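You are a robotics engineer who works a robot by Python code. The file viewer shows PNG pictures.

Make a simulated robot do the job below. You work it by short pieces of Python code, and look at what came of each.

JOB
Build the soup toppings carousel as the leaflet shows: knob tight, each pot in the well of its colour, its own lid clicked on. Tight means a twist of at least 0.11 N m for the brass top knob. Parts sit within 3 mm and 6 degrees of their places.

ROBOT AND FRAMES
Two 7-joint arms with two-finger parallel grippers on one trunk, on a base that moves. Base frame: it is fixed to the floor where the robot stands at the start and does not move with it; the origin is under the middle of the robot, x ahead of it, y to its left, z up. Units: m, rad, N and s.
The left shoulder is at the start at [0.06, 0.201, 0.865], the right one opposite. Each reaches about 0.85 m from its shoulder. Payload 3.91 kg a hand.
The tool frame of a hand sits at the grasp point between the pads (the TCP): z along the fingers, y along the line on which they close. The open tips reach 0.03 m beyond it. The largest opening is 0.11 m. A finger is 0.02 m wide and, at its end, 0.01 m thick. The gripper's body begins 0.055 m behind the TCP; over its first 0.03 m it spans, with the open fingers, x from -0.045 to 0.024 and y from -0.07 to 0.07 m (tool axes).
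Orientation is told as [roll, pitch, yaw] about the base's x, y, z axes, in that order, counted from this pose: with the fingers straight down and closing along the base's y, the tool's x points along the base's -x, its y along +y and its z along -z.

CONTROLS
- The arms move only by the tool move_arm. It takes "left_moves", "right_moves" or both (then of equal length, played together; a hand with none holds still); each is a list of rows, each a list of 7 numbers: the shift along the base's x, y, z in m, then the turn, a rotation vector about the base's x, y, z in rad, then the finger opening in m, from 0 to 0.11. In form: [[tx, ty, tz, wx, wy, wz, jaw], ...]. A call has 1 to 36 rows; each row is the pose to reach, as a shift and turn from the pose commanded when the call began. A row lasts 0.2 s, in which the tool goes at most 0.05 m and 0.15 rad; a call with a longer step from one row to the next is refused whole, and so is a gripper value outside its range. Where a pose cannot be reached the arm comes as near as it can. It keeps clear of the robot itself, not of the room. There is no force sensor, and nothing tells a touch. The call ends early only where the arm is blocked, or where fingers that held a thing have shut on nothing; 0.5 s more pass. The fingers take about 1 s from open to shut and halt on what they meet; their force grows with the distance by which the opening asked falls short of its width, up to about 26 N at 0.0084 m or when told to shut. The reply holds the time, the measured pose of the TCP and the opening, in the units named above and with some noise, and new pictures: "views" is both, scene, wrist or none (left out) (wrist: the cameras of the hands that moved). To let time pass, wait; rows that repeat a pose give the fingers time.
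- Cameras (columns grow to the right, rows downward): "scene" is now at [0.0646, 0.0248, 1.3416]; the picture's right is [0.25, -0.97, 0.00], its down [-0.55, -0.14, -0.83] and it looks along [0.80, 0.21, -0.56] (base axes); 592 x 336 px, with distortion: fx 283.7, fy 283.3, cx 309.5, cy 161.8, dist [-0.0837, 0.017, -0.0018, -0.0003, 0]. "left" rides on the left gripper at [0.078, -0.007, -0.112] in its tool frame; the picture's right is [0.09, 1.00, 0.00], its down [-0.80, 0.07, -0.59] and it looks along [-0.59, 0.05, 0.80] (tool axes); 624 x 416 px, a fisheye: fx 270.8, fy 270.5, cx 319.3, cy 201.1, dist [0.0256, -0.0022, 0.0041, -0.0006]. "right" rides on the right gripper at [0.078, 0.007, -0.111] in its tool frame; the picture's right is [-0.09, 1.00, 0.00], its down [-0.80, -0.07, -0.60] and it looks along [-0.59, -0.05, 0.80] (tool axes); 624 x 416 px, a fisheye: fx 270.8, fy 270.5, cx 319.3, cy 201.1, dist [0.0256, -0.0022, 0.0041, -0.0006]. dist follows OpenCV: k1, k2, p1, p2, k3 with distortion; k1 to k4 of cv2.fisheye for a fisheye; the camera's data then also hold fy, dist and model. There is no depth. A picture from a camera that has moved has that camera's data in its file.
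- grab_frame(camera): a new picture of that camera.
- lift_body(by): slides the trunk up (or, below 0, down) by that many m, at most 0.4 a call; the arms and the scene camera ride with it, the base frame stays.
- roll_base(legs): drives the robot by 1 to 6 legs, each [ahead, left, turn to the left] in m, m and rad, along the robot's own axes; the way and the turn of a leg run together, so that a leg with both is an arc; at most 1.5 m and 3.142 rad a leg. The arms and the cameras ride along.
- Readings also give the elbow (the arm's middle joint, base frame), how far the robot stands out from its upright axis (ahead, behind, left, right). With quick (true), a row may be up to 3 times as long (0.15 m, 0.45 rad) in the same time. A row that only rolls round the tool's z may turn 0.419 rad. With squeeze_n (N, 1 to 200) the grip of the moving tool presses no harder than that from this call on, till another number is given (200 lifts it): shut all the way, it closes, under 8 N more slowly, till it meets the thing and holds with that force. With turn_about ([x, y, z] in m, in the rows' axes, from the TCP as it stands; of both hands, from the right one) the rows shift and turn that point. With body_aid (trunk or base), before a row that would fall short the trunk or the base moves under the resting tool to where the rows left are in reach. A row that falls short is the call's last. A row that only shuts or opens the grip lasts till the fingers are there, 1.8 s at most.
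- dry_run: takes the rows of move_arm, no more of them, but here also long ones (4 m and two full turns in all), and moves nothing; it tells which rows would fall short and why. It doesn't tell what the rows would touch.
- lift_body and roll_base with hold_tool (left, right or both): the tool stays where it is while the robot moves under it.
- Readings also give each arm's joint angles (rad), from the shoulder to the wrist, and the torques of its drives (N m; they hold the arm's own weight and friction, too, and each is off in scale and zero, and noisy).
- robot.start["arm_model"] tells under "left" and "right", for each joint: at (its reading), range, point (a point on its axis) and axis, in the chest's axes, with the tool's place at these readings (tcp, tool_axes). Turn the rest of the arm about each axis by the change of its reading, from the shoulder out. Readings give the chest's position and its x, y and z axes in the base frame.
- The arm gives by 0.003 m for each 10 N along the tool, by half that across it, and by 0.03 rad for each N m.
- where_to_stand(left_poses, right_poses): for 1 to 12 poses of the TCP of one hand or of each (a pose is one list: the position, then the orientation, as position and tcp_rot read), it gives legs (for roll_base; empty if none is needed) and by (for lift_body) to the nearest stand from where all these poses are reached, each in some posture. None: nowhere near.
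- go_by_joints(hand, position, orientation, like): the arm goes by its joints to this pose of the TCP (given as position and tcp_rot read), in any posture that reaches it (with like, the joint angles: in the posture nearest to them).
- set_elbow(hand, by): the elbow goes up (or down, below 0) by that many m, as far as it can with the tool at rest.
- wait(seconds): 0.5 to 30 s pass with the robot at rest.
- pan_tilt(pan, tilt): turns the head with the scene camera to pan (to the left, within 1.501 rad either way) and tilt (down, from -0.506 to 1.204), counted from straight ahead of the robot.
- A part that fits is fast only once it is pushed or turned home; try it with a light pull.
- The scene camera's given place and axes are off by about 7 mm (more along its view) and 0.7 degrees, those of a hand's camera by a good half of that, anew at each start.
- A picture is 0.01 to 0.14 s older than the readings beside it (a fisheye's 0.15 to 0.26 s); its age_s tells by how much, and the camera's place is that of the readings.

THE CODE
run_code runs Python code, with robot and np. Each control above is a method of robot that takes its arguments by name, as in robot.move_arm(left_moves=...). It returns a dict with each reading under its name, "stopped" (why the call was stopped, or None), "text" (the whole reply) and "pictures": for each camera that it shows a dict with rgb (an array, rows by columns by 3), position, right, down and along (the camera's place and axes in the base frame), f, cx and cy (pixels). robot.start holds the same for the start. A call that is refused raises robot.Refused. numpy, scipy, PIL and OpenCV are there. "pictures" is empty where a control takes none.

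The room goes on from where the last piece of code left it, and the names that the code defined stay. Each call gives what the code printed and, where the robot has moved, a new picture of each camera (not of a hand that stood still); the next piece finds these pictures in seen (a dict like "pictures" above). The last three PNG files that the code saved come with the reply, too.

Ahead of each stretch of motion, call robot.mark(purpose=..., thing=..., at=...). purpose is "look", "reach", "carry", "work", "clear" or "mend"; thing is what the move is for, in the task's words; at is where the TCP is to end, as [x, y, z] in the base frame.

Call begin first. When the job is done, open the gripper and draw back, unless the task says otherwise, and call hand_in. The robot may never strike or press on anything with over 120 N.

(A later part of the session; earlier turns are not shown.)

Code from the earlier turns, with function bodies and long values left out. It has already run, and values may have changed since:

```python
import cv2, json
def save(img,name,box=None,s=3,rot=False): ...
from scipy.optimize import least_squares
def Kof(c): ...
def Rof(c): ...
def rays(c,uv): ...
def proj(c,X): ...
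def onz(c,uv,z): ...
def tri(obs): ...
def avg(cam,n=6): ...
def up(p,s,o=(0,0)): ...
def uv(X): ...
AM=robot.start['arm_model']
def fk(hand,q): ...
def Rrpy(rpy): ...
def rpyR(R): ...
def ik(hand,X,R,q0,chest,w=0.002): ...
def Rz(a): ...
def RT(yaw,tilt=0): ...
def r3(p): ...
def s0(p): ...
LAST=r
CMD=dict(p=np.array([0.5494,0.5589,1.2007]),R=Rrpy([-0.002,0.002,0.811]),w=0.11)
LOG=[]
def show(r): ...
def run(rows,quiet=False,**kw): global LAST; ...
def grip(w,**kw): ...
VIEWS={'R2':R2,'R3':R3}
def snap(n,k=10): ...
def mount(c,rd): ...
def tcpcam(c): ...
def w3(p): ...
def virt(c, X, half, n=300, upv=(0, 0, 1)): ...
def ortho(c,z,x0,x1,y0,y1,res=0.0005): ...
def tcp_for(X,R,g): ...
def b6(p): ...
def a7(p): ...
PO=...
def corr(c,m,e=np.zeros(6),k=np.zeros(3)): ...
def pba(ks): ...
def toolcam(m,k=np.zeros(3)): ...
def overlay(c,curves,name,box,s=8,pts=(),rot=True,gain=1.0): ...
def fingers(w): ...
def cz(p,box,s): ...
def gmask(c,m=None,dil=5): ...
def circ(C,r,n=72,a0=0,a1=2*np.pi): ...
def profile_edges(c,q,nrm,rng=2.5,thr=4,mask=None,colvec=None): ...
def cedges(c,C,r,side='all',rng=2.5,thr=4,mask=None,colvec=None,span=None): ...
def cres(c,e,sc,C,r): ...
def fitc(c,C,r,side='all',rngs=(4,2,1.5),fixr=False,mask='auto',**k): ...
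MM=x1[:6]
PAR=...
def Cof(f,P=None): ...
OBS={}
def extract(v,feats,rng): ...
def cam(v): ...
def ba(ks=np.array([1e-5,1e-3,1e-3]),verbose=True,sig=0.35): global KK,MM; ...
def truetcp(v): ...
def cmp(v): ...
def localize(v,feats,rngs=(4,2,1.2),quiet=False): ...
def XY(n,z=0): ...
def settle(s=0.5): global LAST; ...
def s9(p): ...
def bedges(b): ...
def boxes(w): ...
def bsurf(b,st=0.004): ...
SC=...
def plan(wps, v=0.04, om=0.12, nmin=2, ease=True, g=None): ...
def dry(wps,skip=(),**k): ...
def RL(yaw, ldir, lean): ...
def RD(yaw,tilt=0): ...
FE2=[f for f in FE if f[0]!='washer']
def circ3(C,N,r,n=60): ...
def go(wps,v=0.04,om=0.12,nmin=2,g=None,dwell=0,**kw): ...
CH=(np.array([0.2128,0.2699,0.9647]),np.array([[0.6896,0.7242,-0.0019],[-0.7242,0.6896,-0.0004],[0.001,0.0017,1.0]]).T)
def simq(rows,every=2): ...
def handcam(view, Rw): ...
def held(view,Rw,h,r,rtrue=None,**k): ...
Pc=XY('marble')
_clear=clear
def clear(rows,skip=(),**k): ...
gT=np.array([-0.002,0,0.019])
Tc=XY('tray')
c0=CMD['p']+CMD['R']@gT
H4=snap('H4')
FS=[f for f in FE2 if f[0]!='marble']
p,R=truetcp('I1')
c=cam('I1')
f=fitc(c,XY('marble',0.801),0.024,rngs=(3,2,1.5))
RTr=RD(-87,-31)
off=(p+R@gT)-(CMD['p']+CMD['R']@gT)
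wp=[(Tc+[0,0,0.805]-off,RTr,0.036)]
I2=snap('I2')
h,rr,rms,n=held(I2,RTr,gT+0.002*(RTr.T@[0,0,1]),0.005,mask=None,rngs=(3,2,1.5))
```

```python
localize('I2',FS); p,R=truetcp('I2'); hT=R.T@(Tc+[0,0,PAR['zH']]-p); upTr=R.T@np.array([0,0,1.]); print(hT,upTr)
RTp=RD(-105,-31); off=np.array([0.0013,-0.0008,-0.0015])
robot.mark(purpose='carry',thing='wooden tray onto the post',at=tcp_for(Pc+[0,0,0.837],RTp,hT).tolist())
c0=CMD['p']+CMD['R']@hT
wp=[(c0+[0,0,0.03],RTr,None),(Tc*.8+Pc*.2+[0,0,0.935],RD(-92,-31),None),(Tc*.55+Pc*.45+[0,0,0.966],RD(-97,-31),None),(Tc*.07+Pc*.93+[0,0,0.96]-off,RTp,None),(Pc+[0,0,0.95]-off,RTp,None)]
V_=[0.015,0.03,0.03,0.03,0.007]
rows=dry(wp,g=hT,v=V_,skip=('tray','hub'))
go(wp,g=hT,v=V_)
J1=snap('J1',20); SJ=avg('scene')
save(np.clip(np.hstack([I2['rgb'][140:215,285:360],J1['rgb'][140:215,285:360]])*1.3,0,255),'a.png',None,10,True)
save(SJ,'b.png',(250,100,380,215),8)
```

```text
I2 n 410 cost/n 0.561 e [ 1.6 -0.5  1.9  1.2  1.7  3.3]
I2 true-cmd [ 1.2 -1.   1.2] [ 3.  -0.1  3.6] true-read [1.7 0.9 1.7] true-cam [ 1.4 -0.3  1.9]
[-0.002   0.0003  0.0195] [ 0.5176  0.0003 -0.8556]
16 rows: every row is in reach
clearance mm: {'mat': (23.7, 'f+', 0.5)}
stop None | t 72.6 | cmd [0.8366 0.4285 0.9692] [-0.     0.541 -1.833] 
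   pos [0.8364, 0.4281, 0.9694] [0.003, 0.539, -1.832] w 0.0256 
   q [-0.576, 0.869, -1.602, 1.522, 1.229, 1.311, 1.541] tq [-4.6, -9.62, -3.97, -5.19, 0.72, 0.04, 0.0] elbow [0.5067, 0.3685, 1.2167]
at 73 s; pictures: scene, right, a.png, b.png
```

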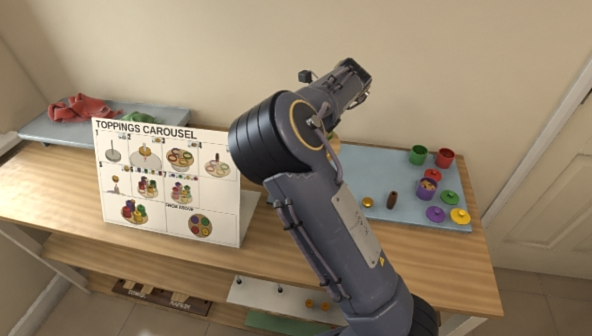

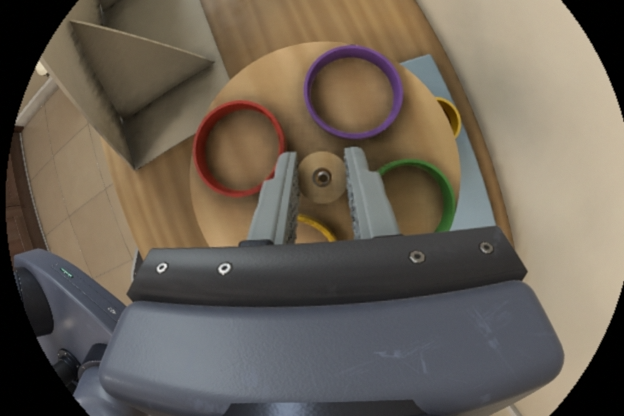

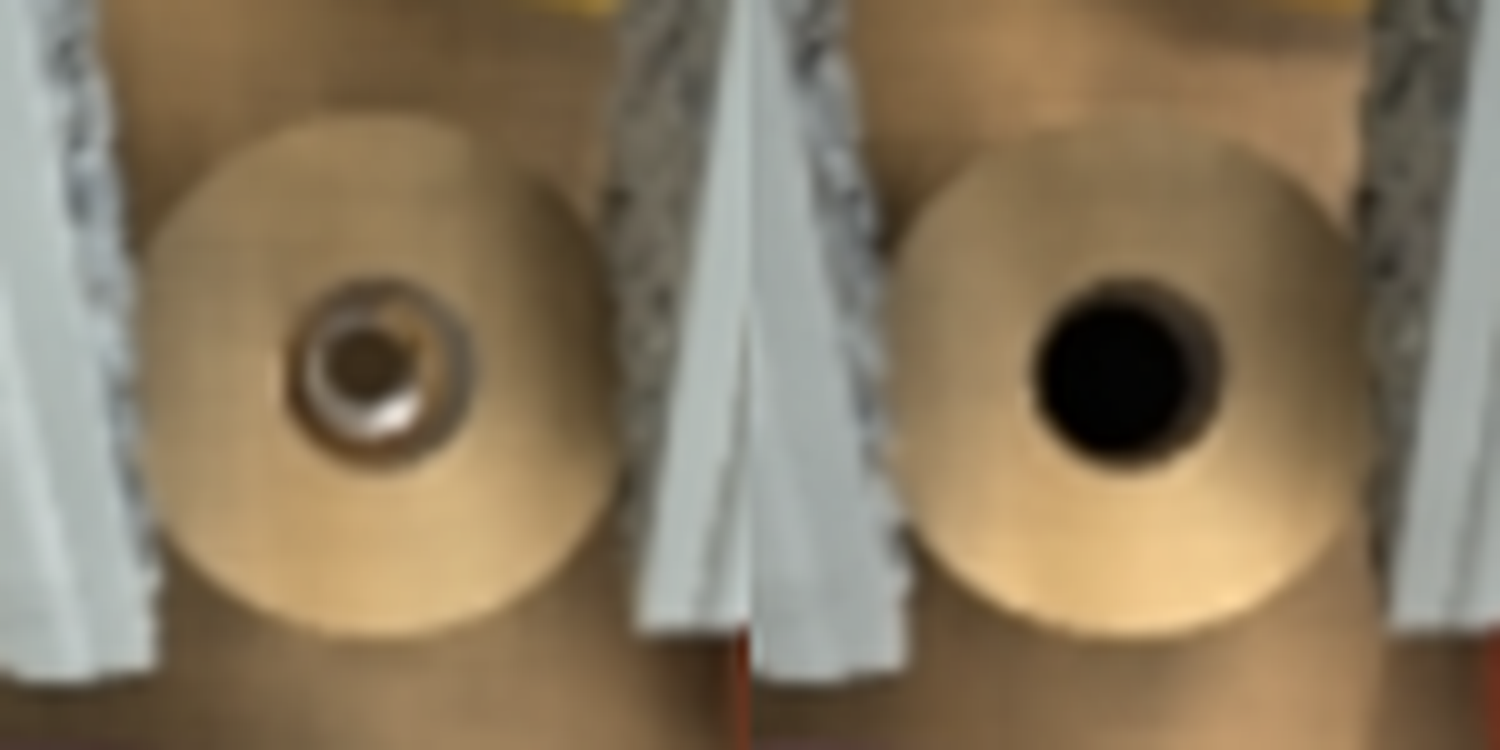

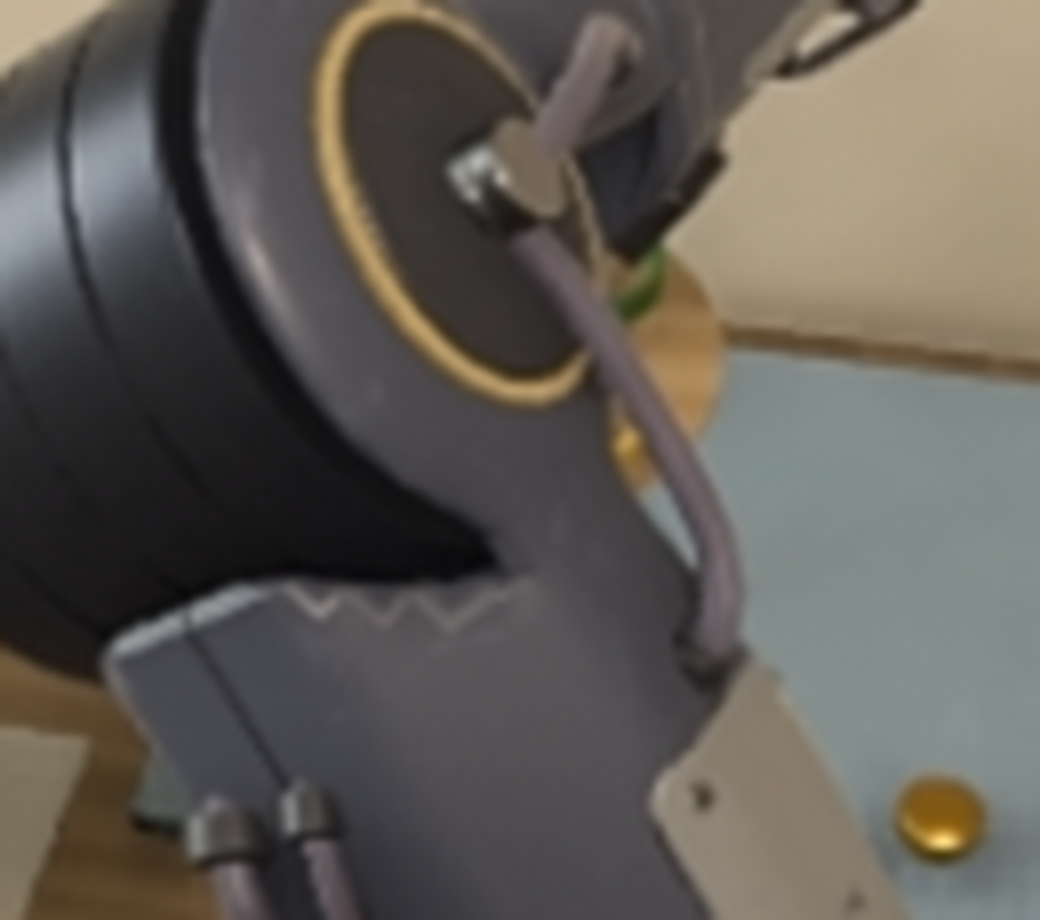

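```python
for v in ('I2',): OBS.pop(v,None)
go([(CMD['p']+[-0.0001,-0.0006,-0.004],None,None),(CMD['p']+[-0.0001,-0.0006,-0.045],None,None)],v=0.006)
J2=snap('J2'); save(J2,'a.png',(285,140,360,215),10,True)
```

```text
stop None | t 75.0 | cmd [0.8365 0.4279 0.9242] [-0.     0.541 -1.833] 
   pos [0.8373, 0.4257, 0.9252] [0.007, 0.544, -1.829] w 0.0256 
   q [-0.532, 0.913, -1.536, 1.595, 1.304, 1.237, 1.445] tq [-3.56, -9.85, -3.45, -3.14, -0.12, 0.68, 0.01] elbow [0.5178, 0.3791, 1.2058]
at 75 s; pictures: scene, right, a.png
```

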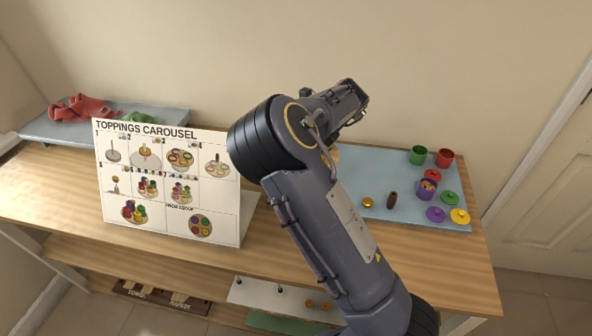

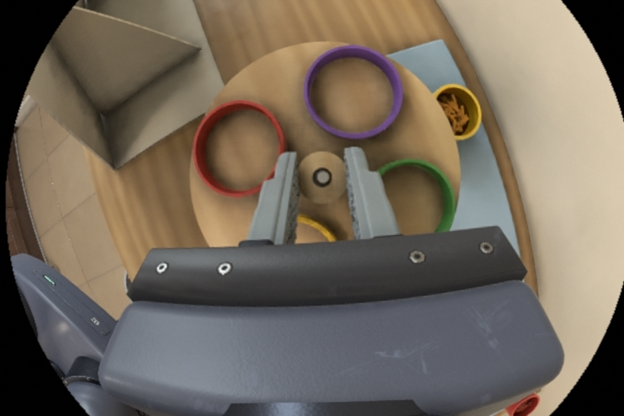

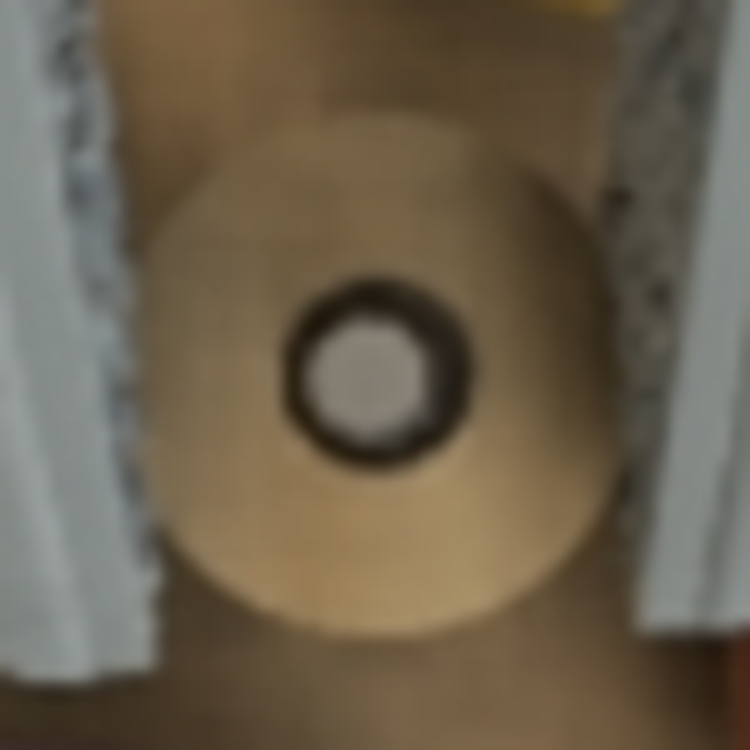

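```python
def chain(q,hand='right'):
    m=AM[hand]; R=np.eye(3); t=np.zeros(3); Pn=[]; Ax=[]; Ts=[]
    for i in range(7):
        p=np.array(m['point'][i]); ax=np.array(m['axis'][i]); ax=ax/np.linalg.norm(ax)
        Pn.append(R@p+t); Ax.append(R@ax)
        Ri=cv2.Rodrigues(ax*(q[i]-m['at'][i]))[0]; t=R@(p-Ri@p)+t; R=R@Ri; Ts.append(R.copy())
    return np.array(Pn),np.array(Ax),Ts,R@np.array(m['tcp'])+t
def greg(q):
    Pn,Ax,Ts,_=chain(q); Y=np.zeros((7,28)); Y[:,21:]=np.eye(7)
    for j in range(7):
        for l in range(j,7): Y[j,3*l:3*l+3]=np.cross([0,0,1.],Ax[j])@Ts[l]
    return Y
def fitgrav():
    global GW
    L=[rd for _,rd in LOG]+[robot.start]
    Y=np.vstack([greg(r['right_joint angles']) for r in L]); y=np.concatenate([r['right_joint torques'] for r in L]); w=np.tile(1/SIGT,len(L))
    s=least_squares(lambda x:np.r_[(Y@x-y)*w,x[:21]*0.01,x[21:]/SIGT],np.zeros(28),loss='soft_l1'); GW=s.x
    return np.median(np.abs((Y@GW-y).reshape(-1,7)),0)
SIGT=np.array([.35,.4,.25,.25,.08,.08,.03])
def force(r=None,g=(0,0,0.02)):
    r=r or LAST; q=r['right_joint angles']; Pn,Ax,Ts,tcp=chain(q); X=tcp+Ts[6]@np.array(AM['right']['tool_axes']).T@np.array(g)
    J=np.cross(Ax,X-Pn)@CH[1].T; e=np.array(r['right_joint torques'])-greg(q)@GW
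    return -np.linalg.lstsq(J/SIGT[:,None],e/SIGT,rcond=None)[0]
print(fitgrav())
for c_,rd in LOG: print(rd['t'],force(rd).round(1),rd['right_joint torques'][6])
_show=show
def show(r): _show(r); print('   force on hand ~',force(r).round(1))
```

```text
[0.2429 0.3028 0.1726 0.2842 0.0674 0.0659 0.0244]
11.6 [-0.  -0.1  0.1] -0.01
14.0 [ 0.  -0.   0.2] 0.01
17.0 [0.1 0.2 0.9] -0.05
20.2 [ 0.4 -0.1 -0.1] 0.02
21.6 [-0.1  0.1 -0. ] 0.02
22.5 [0.4 0.5 1.8] -0.01
23.3 [-0.3 -0.3  0.8] 0.04
24.8 [ 0.6  0.  -1.4] -0.04
29.1 [-0.1 -0.1 -0.7] 0.0
36.2 [ 0.7 -0.1 -1.7] 0.06
37.4 [-3.2 -1.2  4.9] -0.11
38.9 [-1.  -2.   8.3] -0.08
43.5 [ 0.1 -0.5 -0.9] 0.03
44.5 [-0.2 -0.4 -1.1] -0.07
45.4 [ 0.1 -0.3 -0.2] 0.03
47.7 [-0.3 -0.  -0.1] 0.0
52.0 [-1.6 -0.2  1.3] 0.03
53.9 [-2.5 -0.5  3.5] -0.01
58.3 [-0.4  0.1 -1.3] -0.01
60.0 [-0.2 -1.  -1.5] -0.01
62.6 [-0.1 -0.   0.7] 0.03
63.5 [2.2 0.8 4.3] -0.1
66.5 [-0.1  0.3 -0.2] 0.0
68.3 [ 0.1  0.  -0.2] -0.04
69.1 [-0.3  0.1 -0.5] -0.02
72.6 [-0.4 -0.6 -0.9] 0.0
75.0 [3.1 1.6 1.1] 0.01
at 75 s; pictures: none, as the robot has not moved
```

```python
go([(CMD['p']+[0.0008,0.0007,-0.003],None,None),(CMD['p']+[0.0008,0.0009,-0.06],None,None)],v=[0.004,0.009])
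J3=snap('J3')
p,R=truetcp('J3'); print('hub top',p+R@hT)
```

```text
stop None | t 77.4 | cmd [0.8373 0.4288 0.8642] [-0.     0.541 -1.833] 
   pos [0.837, 0.4265, 0.8641] [0.004, 0.537, -1.832] w 0.0256 
   q [-0.445, 0.981, -1.424, 1.648, 1.408, 1.155, 1.325] tq [-4.37, -11.76, -4.67, -4.51, 0.46, 0.3, -0.01] elbow [0.54, 0.3939, 1.1843]
   force on hand ~ [ 0.3  1.  -2.7]
hub top [0.8399 0.4359 0.8471]
at 77 s; pictures: scene, right
```

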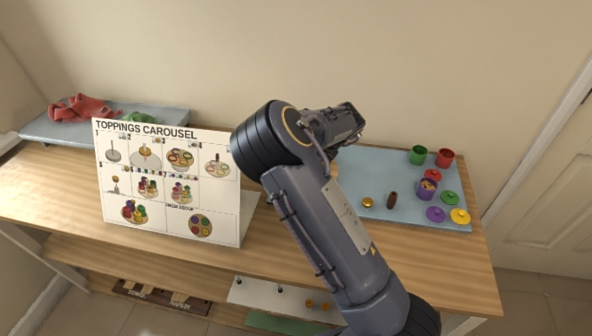

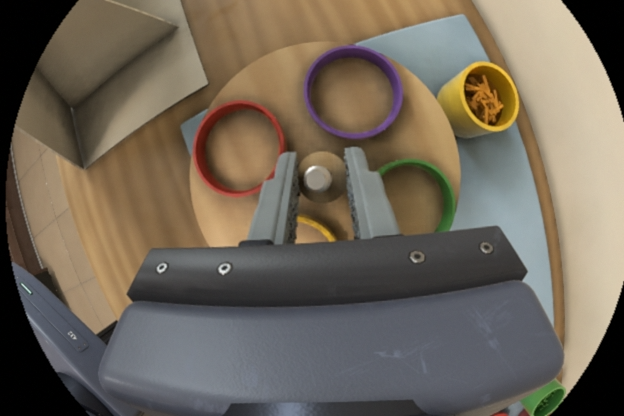

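```python
go([(CMD['p']+[0,0.0002,-0.009],None,None)],v=0.004)
```

```text
stop None | t 78.6 | cmd [0.8373 0.429  0.8552] [-0.     0.541 -1.833] 
   pos [0.8368, 0.4273, 0.8538] [0.004, 0.537, -1.832] w 0.0256 
   q [-0.431, 0.991, -1.403, 1.653, 1.426, 1.141, 1.307] tq [-5.2, -11.42, -4.33, -4.3, 0.71, 0.24, -0.05] elbow [0.5416, 0.3926, 1.1797]
   force on hand ~ [-0.6 -0.6 -1.6]
at 79 s; pictures: scene, right
```

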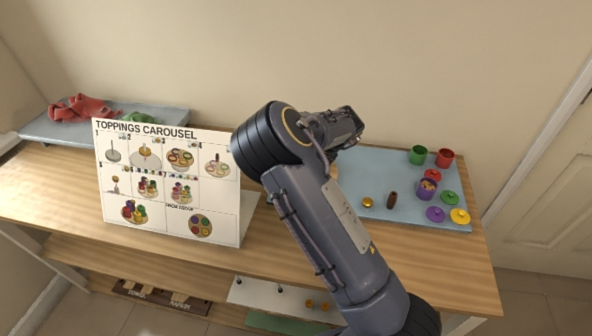

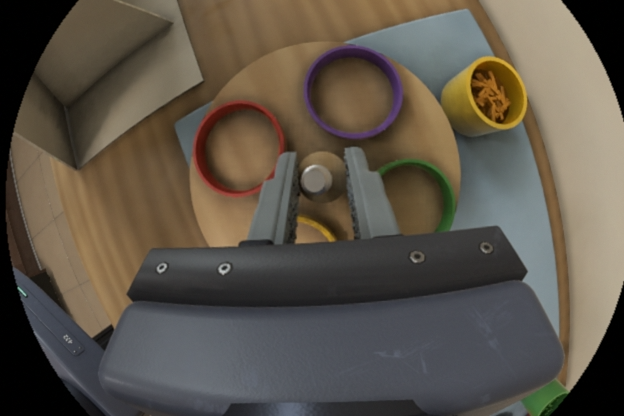

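```python
go([(CMD['p']+[0,0,-0.0025],None,None)],v=0.002)
```

```text
stop None | t 79.3 | cmd [0.8373 0.429  0.8527] [-0.     0.541 -1.833] 
   pos [0.837, 0.4271, 0.8537] [0.006, 0.538, -1.832] w 0.0256 
   q [-0.431, 0.991, -1.401, 1.656, 1.429, 1.138, 1.304] tq [-4.73, -11.11, -2.93, -3.66, 0.47, 0.51, -0.05] elbow [0.5416, 0.3926, 1.1797]
   force on hand ~ [ 0.7 -1.4  0.9]
at 79 s; pictures: scene
```

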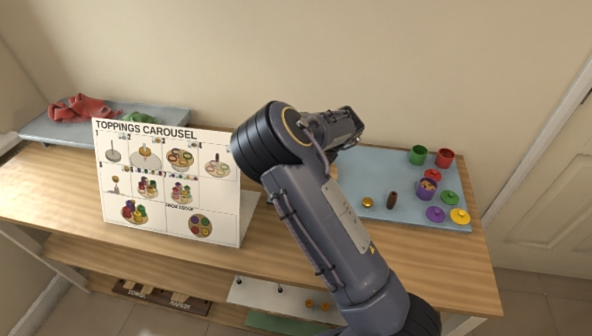

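```python
robot.mark(purpose='clear',thing='wooden tray',at=(CMD['p']+[-0.01,-0.05,0.03]).tolist())
grip(0.04)
J4=snap('J4')
SC['tray']=(*Pc[:2],.095,.801,.819); SC['hub']=(*Pc[:2],.0141,.801,.837)
Sc=np.r_[tri([(cam(v),q) for v,q in PO['sleeve'].items()])[0][:2],0]; print(Sc)
gS=np.array([0,0,0.015]); RS=RD(-105,-31.5); off=np.array([0.0008,-0.001,-0.001])
robot.mark(purpose='reach',thing='brown sleeve',at=tcp_for(Sc+[0,0,0.802],RS,gS).tolist())
c0=CMD['p']+CMD['R']@gS
wp=[(c0+[-0.004,-0.014,0.018],RS,0.042),(c0+[-0.018,-0.075,0.035],RS,0.044),(Sc+[0.002,0.015,0.862],RS,0.044),(Sc+[0,0,0.84]-off,RS,0.044)]
V_=[0.02,0.03,0.035,0.012]
dry(wp,g=gS,v=V_)
go(wp,g=gS,v=V_)
K1=snap('K1')
print(held(K1,RS,gS+RS.T@[0,0,-0.009],0.005,mask=None,rngs=(4,2,1.5)))
save(K1,'a.png',(140,0,540,260),4,True)
```

```text
stop None | t 80.1 | cmd [0.8373 0.429  0.8527] [-0.     0.541 -1.833] 
   pos [0.8367, 0.4276, 0.8518] [0.004, 0.538, -1.832] w 0.0396 
   q [-0.431, 0.993, -1.4, 1.656, 1.429, 1.136, 1.304] tq [-4.57, -11.11, -4.38, -3.96, 0.34, 0.26, 0.02] elbow [0.5411, 0.3932, 1.179]
   force on hand ~ [ 0.2  0.6 -0.9]
[0.7969 0.1772 0.    ]
13 rows: every row is in reach
clearance mm: {'post': (13.4, 'body', 0.5), 'tray': (6.0, 'f+', 0.5), 'hub': (4.7, 'f+', 0.5), 'washer': (24.0, 'f+', 0.5), 'sleeve': (8.8, 'f+', 13.0)}
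stop None | t 83.0 | cmd [0.794  0.1706 0.8538] [-0.     0.55  -1.833] 
   pos [0.7929, 0.1683, 0.8536] [0.0, 0.548, -1.835] w 0.0425 
   q [-0.002, 0.693, -1.504, 1.869, 1.218, 1.339, 0.719] tq [-2.6, -8.26, -3.41, -3.69, 0.28, 0.5, -0.01] elbow [0.6106, 0.2694, 1.2077]
   force on hand ~ [-0.3  0.5 -0.3]
(array([-0.0047,  0.0003,  0.0227]), np.float64(0.004832428325823699), 0.2161821379883979, 20)
at 83 s; pictures: scene, right, a.png
```

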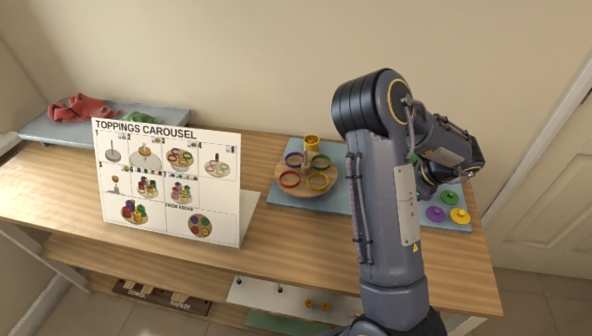

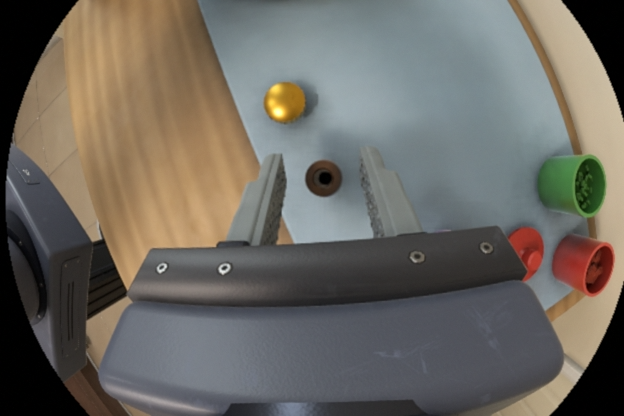

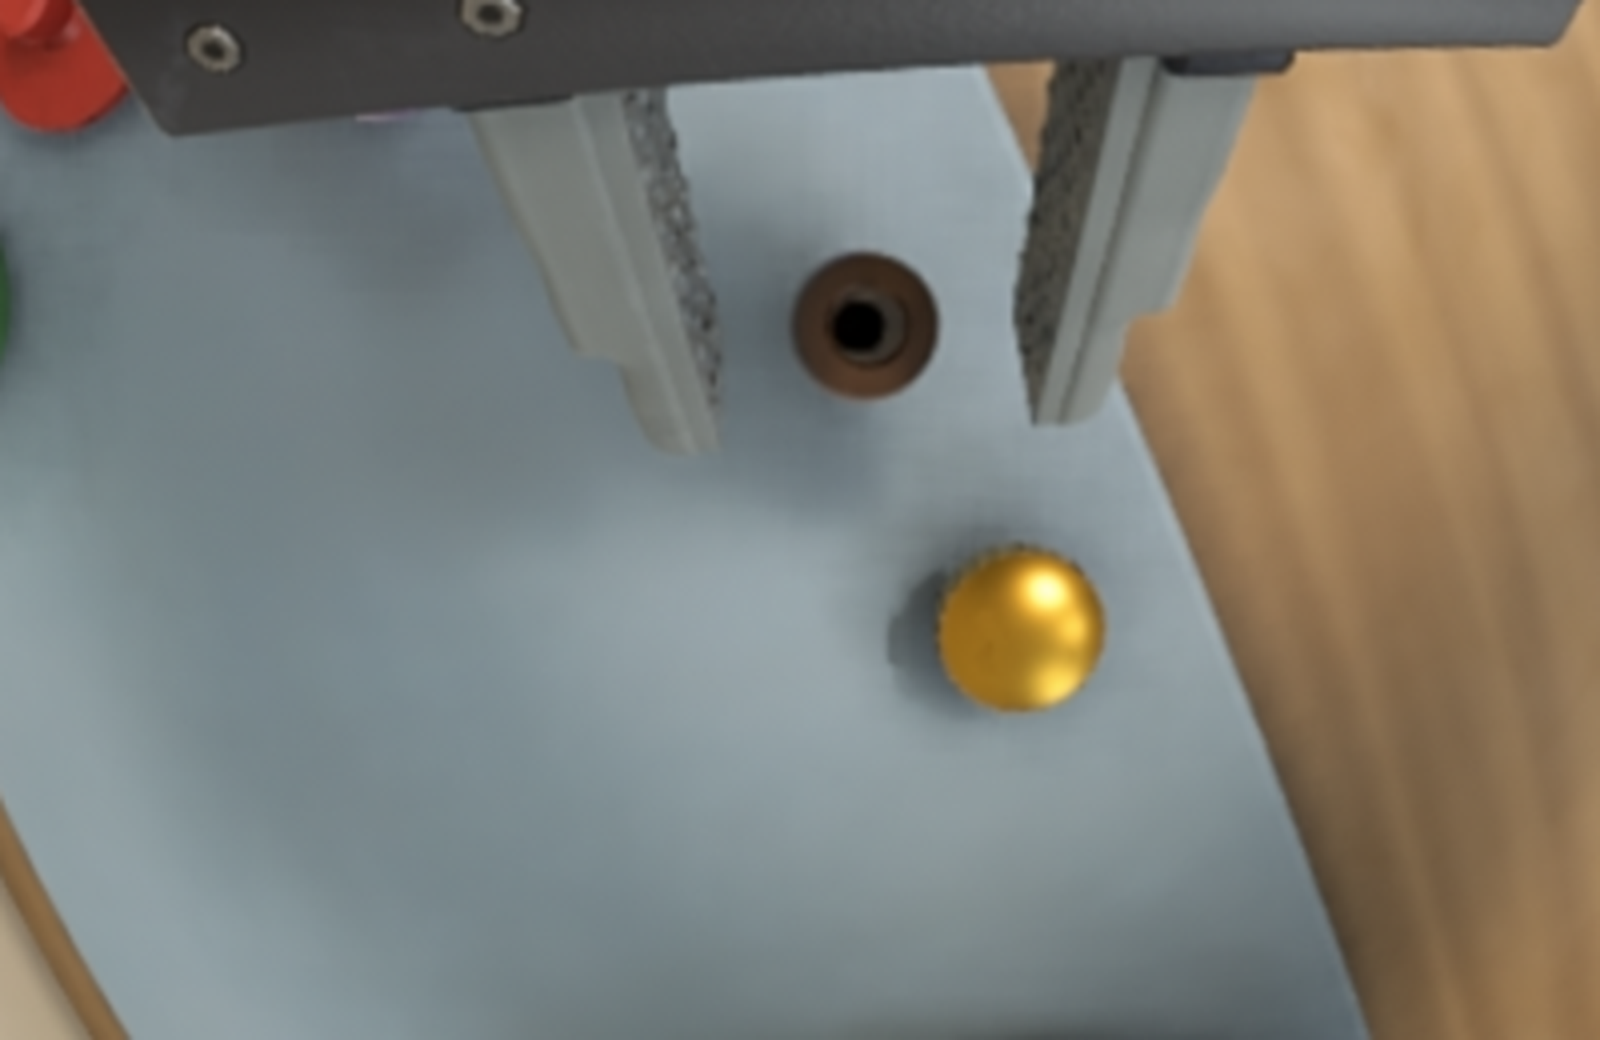

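```python
SK=avg('scene')
h=held(K1,RS,gS+RS.T@[0,0,-0.039],0.0118,mask=None,rngs=(4,2,1.5)); print(h); d=RS@(h[0]-gS); print(d*1000)
go([(CMD['p']+[d[0],d[1],-0.039],None,0.031)],v=0.014)
run([[0,0,0,0,0,0,0.025],[0,0,0,0,0,0,0.0]])
K2=snap('K2'); save(np.clip(K2['rgb']*1.4,0,255),'a.png',(280,135,365,220),10,True)
print(held(K2,RS,gS+RS.T@[0,0,0.0296],0.005,mask=None,rngs=(3,2,1.5)),gS+RS.T@[0,0,0.0296])
```

```text
(array([-0.0204,  0.0001,  0.0482]), np.float64(0.0123038452651551), 0.05885799057183842, 45)
[  0.1198  -0.0594 -39.    ]
stop None | t 84.5 | cmd [0.7942 0.1706 0.8148] [-0.     0.55  -1.833] 
   pos [0.7935, 0.1702, 0.8137] [-0.002, 0.546, -1.835] w 0.0327 
   q [0.094, 0.749, -1.391, 1.888, 1.293, 1.288, 0.641] tq [-2.83, -10.11, -3.66, -2.94, 0.31, 0.53, 0.04] elbow [0.6312, 0.2655, 1.1902]
   force on hand ~ [-0.3  0.9 -1.3]
stop None | t 85.7 | cmd [0.7942 0.1706 0.8148] [-0.     0.55  -1.833] 
   pos [0.7941, 0.1695, 0.8149] [0.002, 0.548, -1.833] w 0.0249 
   q [0.094, 0.747, -1.391, 1.89, 1.295, 1.286, 0.637] tq [-2.43, -8.84, -3.05, -2.69, -0.04, 0.47, -0.02] elbow [0.6322, 0.2683, 1.191]
   force on hand ~ [0.5 0.4 1.4]
(array([ 0.0156, -0.0003, -0.0101]), np.float64(0.005510627068344592), 0.3929059730757363, 31) [ 0.0155 -0.     -0.0102]
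at 86 s; pictures: scene, right, a.png
```

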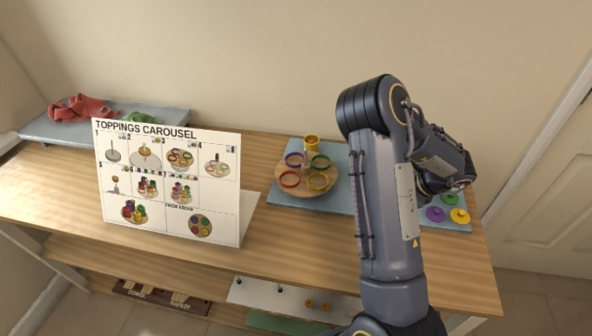

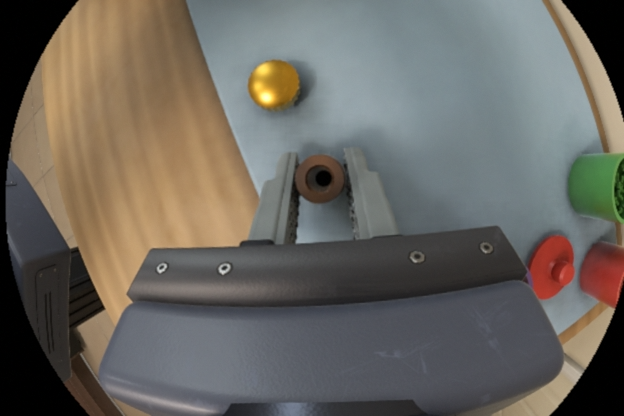

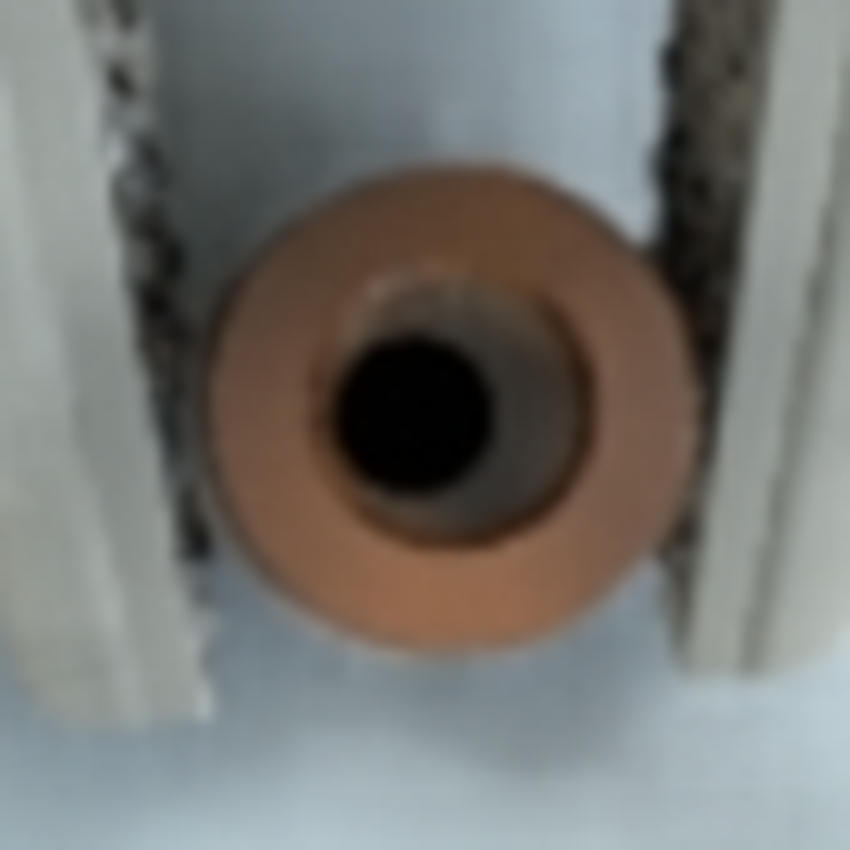

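```python
off=np.array([0.0010,-0.0002,-0.0005])
robot.mark(purpose='carry',thing='brown sleeve onto the post',at=tcp_for(Pc+[0,0,0.867],RS,gS).tolist())
c0=CMD['p']+CMD['R']@gS
wp=[(c0+[0,0,0.025],RS,None),(Sc*.7+Pc*.3+[0,0,0.915],RS,None),(Sc*.12+Pc*.88+[0,0,0.955]-off,RS,None),(Pc+[0,0,0.944]-off,RS,None)]
V_=[0.015,0.035,0.035,0.011]
dry(wp,g=gS,v=V_,skip=('sleeve',))
go(wp,g=gS,v=V_)
K3=snap('K3',20); save(np.clip(np.hstack([K2['rgb'][135:220,280:365],K3['rgb'][135:220,280:365]])*1.4,0,255),'a.png',None,10,True)
save(K3,'b.png',(180,40,520,250),4.5,True)
```

```text
15 rows: every row is in reach
clearance mm: {'mat': (15.0, 'f+', 0.5), 'knob': (22.9, 'f-', 0.5), 'post': (19.7, 'f+', 15.0)}
stop None | t 89.0 | cmd [0.8373 0.4283 0.9573] [-0.     0.55  -1.833] 
   pos [0.8374, 0.4281, 0.9566] [0.002, 0.546, -1.833] w 0.0249 
   q [-0.56, 0.908, -1.611, 1.543, 1.286, 1.318, 1.506] tq [-4.05, -9.75, -4.0, -5.15, 0.54, 0.19, -0.06] elbow [0.5102, 0.3785, 1.2092]
   force on hand ~ [ 0.  -0.2 -0.5]
at 89 s; pictures: scene, right, a.png, b.png
```

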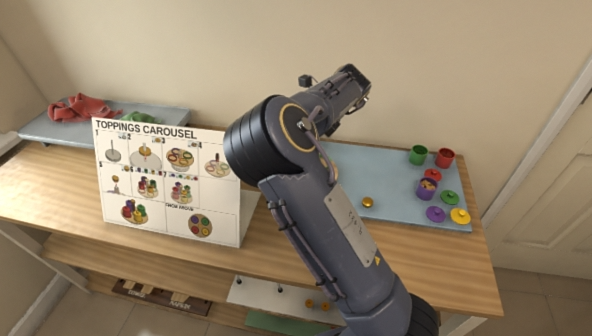

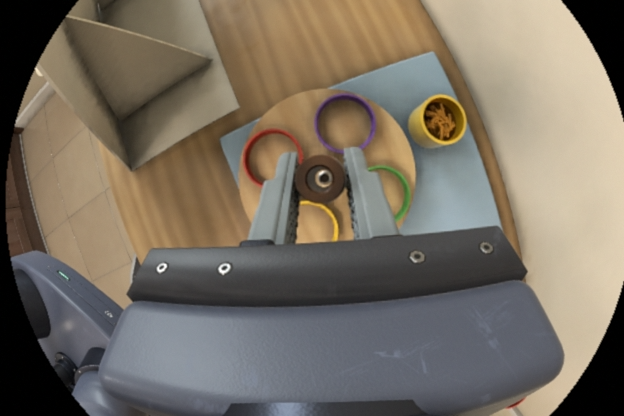

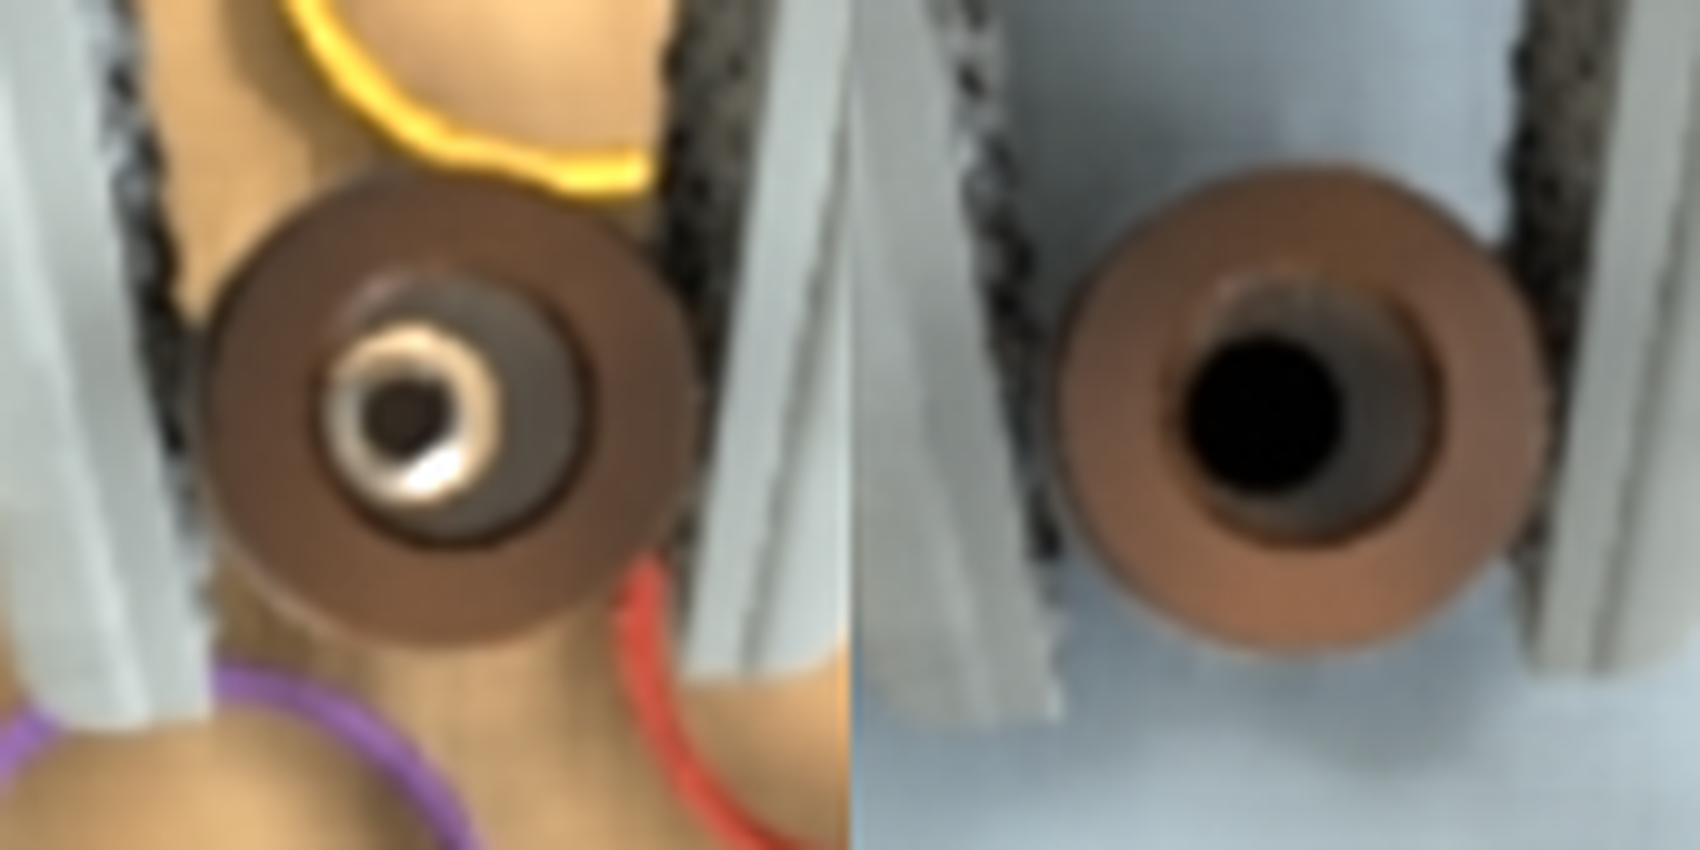

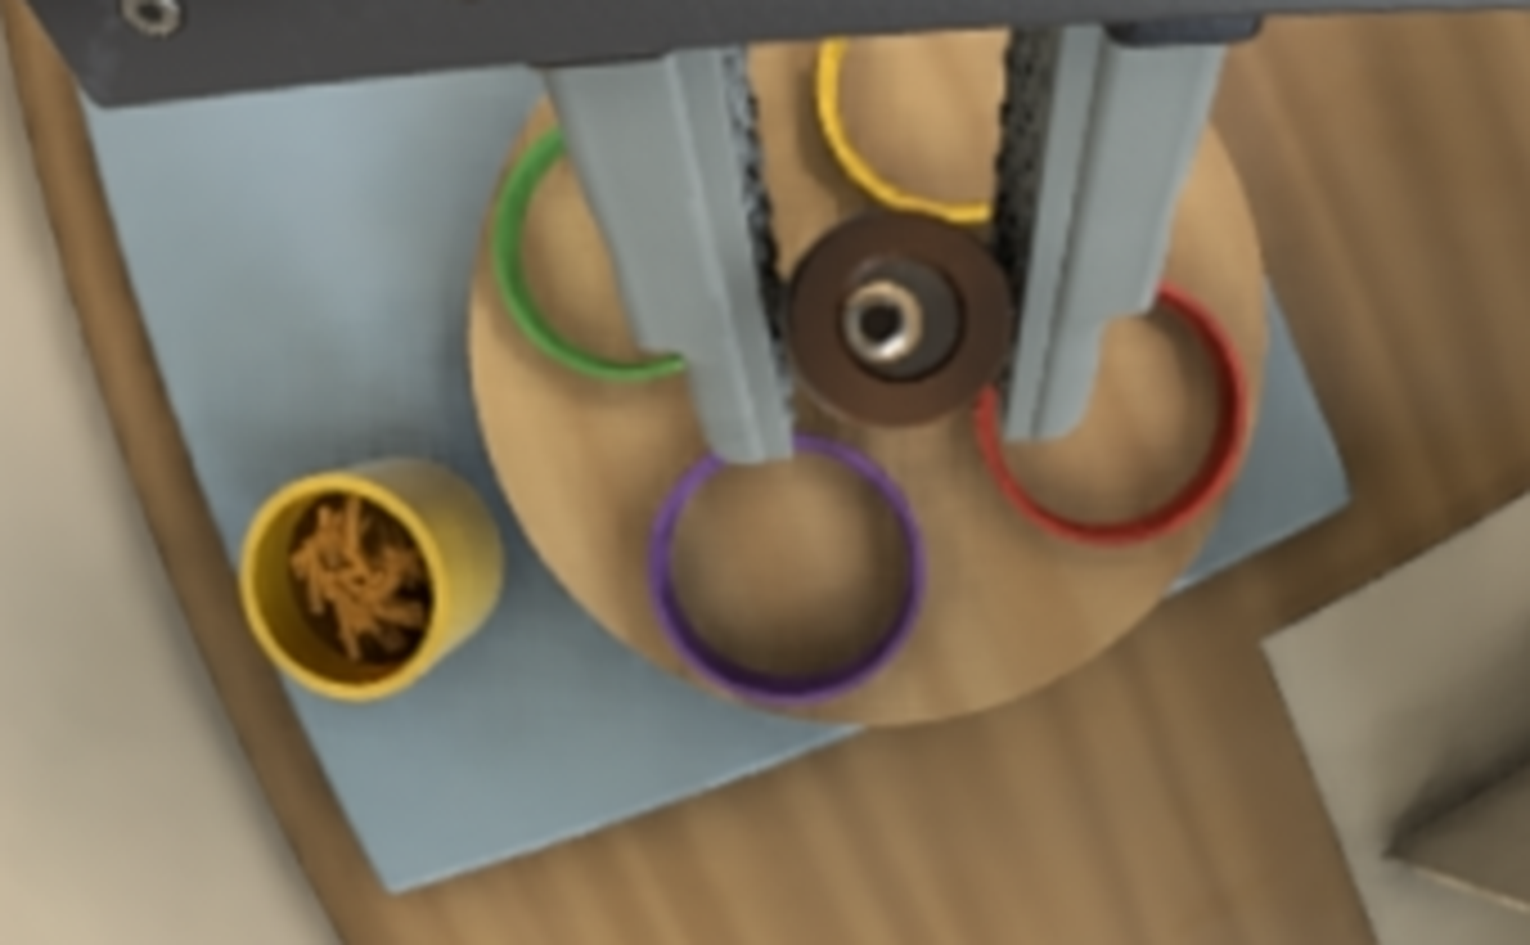

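```python
go([(CMD['p']+[0.0005,0,-0.012],None,None),(np.r_[CMD['p'][:2]+[0.0005,0.0004],0.8802],None,None)],v=[0.005,0.009])
K4=snap('K4'); save(np.clip(np.hstack([K3['rgb'][135:220,280:365],K4['rgb'][135:220,280:365]])*1.4,0,255),'a.png',None,8,True)
```

```text
stop None | t 91.7 | cmd [0.8378 0.4287 0.8802] [-0.     0.55  -1.833] 
   pos [0.837, 0.4284, 0.8803] [0.005, 0.549, -1.832] w 0.0249 
   q [-0.473, 0.991, -1.491, 1.637, 1.421, 1.213, 1.347] tq [-3.28, -8.92, -2.79, -2.83, 0.04, 0.22, -0.05] elbow [0.5313, 0.3944, 1.1839]
   force on hand ~ [-0.  -0.9  5.4]
at 92 s; pictures: scene, right, a.png
```

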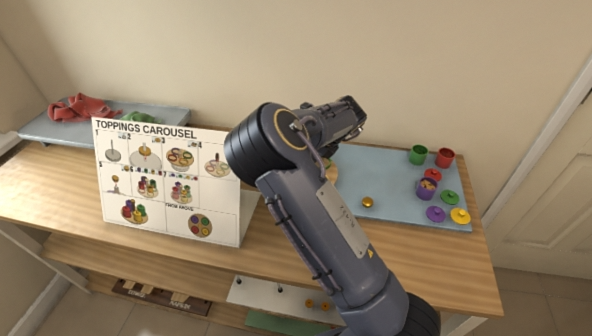

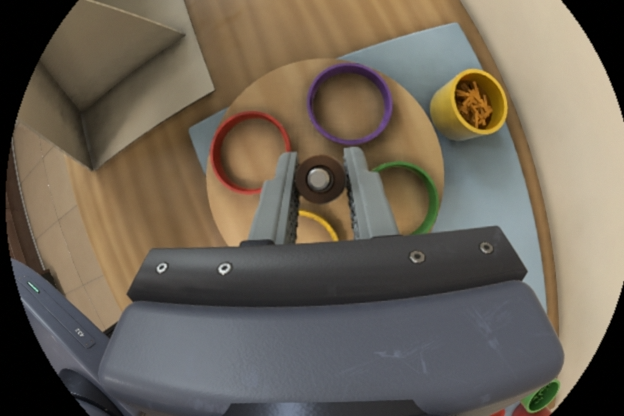

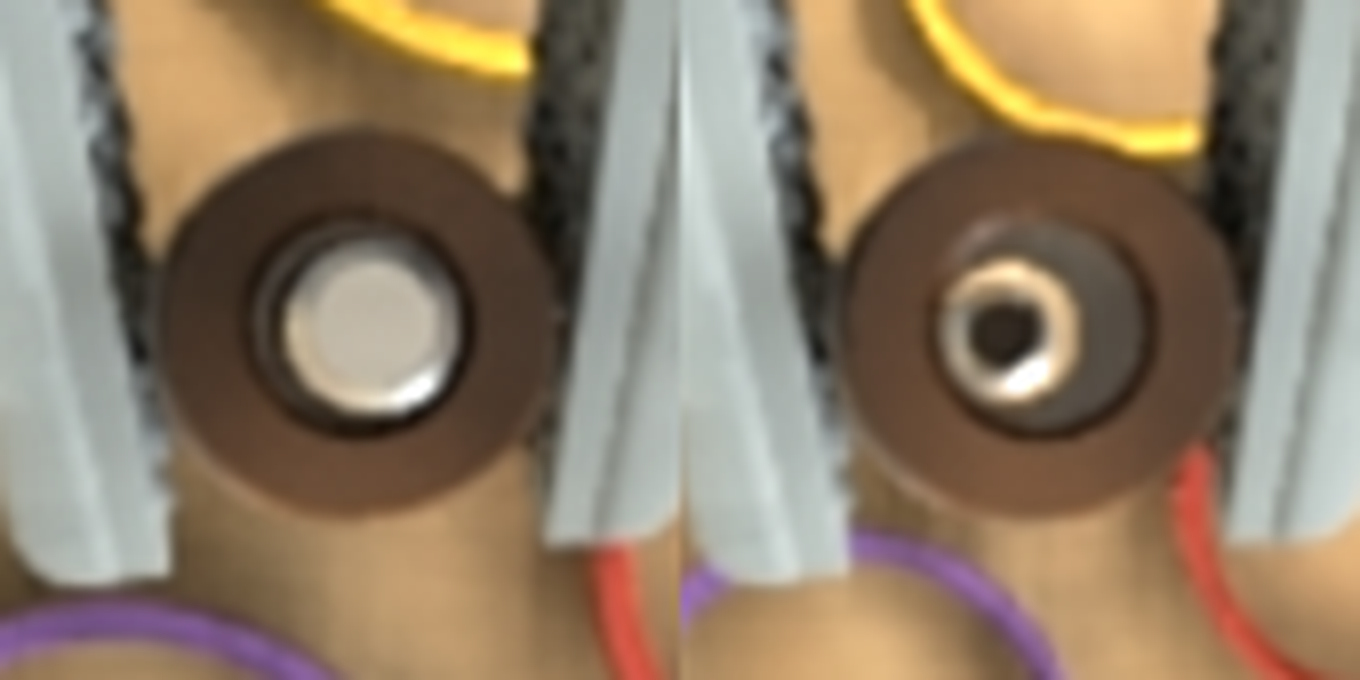

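```python
FR=[f for f in FE2 if f[0][:3] in('pot','lid')]
for v in ('K1',): localize(v,FR)
for v in ('A','K1','F2','I1'):
    f=fitc(cam(v),[0.7885,0.241,0.7885],0.0165,side='far',rngs=(3,2,1.5)); print(v,f and (f['C'],f['r'],f['rms']))
c=VIEWS['G1']; c=corr(c,MM); Kc=np.array([0.7885,0.2412,0])
def hz(c,q,Cxy):
    d=rays(c,q)[0]; o=c['position']; s=((Cxy[:2]-o[:2])@d[:2])/(d[:2]@d[:2]); X=o+s*d; return round(X[2],4),round(float(np.linalg.norm(X[:2]-Cxy[:2])),4)
bx=(20,135,250,255)
print([hz(c,cz(q,bx,7),Kc) for q in [(165,528),(168,625),(497,520),(495,615),(220,703),(440,700),(330,460)]])
print([hz(c,cz(q,bx,7),XY('lidP')) for q in [(1292,286),(1240,302),(1344,300),(1242,365),(1346,365),(1257,388),(1127,420),(1127,443),(1455,420),(1455,443),(1157,472),(1426,472)]])
robot.mark(purpose='clear',thing='brown sleeve',at=(CMD['p']+[-0.01,-0.05,0.02]).tolist())
grip(0.044)
SC['sleeve']=(*Pc[:2],.0125,.837,.8965)
gK=np.array([0,0,0.02]); RK=RD(20,0)
c0=CMD['p']+CMD['R']@gK
wp=[(c0+[-0.008,-0.03,0.008],RS,0.048),(c0+[-0.025,-0.09,0.0],RL(-65,-105,20),0.052),(Kc+[0,0.005,0.835],RL(5,-105,2),0.052),(Kc+[0,0,0.812],RK,0.052)]
V_=[0.02,0.03,0.03,0.012]
rows=dry(wp,g=gK,v=V_,om=0.14); simq(rows,6)
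```

```text
K1 n 240 cost/n 0.268 e [-0.4  0.8  1.6  1.2 -0.6  0.2]
K1 true-cmd [ 0.2 -0.7  2. ] [-0.5  0.3 -1.8] true-read [1.4 1.6 2.2] true-cam [-0.4  1.   1.5]
A (array([0.7877, 0.2421, 0.7885]), np.float64(0.015546063907851454), 0.052232950004549916)
K1 (array([0.7877, 0.2419, 0.7885]), np.float64(0.015673991879610834), 0.13796241444529467)
F2 (array([0.7875, 0.2417, 0.7885]), np.float64(0.015473389992767433), 0.059282024694857674)
I1 (array([0.7873, 0.2421, 0.7885]), np.float64(0.015236942927211741), 0.04034590791078571)
[(np.float64(0.7897), 0.0168), (np.float64(0.7803), 0.0168), (np.float64(0.7895), 0.0152), (np.float64(0.7805), 0.0149), (np.float64(0.7723), 0.0118), (np.float64(0.7722), 0.0097), (np.float64(0.7955), 0.0007)]
[(np.float64(0.7999), 0.0009), (np.float64(0.7976), 0.0095), (np.float64(0.7978), 0.0075), (np.float64(0.7881), 0.0092), (np.float64(0.7882), 0.0078), (np.float64(0.7847), 0.0067), (np.float64(0.7798), 0.0281), (np.float64(0.7763), 0.0281), (np.float64(0.7806), 0.0256), (np.float64(0.7772), 0.0257), (np.float64(0.7718), 0.023), (np.float64(0.7728), 0.0212)]
stop None | t 92.5 | cmd [0.8378 0.4287 0.8802] [-0.     0.55  -1.833] 
   pos [0.8372, 0.4268, 0.8789] [0.005, 0.549, -1.832] w 0.0439 
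   q [-0.473, 0.993, -1.487, 1.641, 1.424, 1.21, 1.346] tq [-4.57, -11.42, -4.54, -3.91, 0.38, 0.24, -0.01] elbow [0.5321, 0.3959, 1.1815]
   force on hand ~ [ 0.4  0.9 -1.4]
25 rows: every row is in reach
clearance mm: {'post': (17.4, 'f+', 0.5), 'hub': (15.6, 'f+', 0.5), 'sleeve': (9.1, 'f+', 0.5), 'tray': (28.3, 'f-', 8.0), 'knob': (6.2, 'f-', 25.0)}
0 [-0.47  0.99 -1.49  1.64  1.42  1.22  1.34] 0.0
6 [-0.48  0.93 -1.56  1.72  1.27  1.24  0.95] 0.0
12 [-0.47  0.88 -1.57  1.74  1.04  1.2   0.31] 0.0
18 [-0.45  0.82 -1.54  1.79  0.81  1.09 -0.28] 0.0
24 [-0.37  0.79 -1.4   1.81  0.69  0.95 -0.73] 0.0
at 93 s; pictures: scene, right
```

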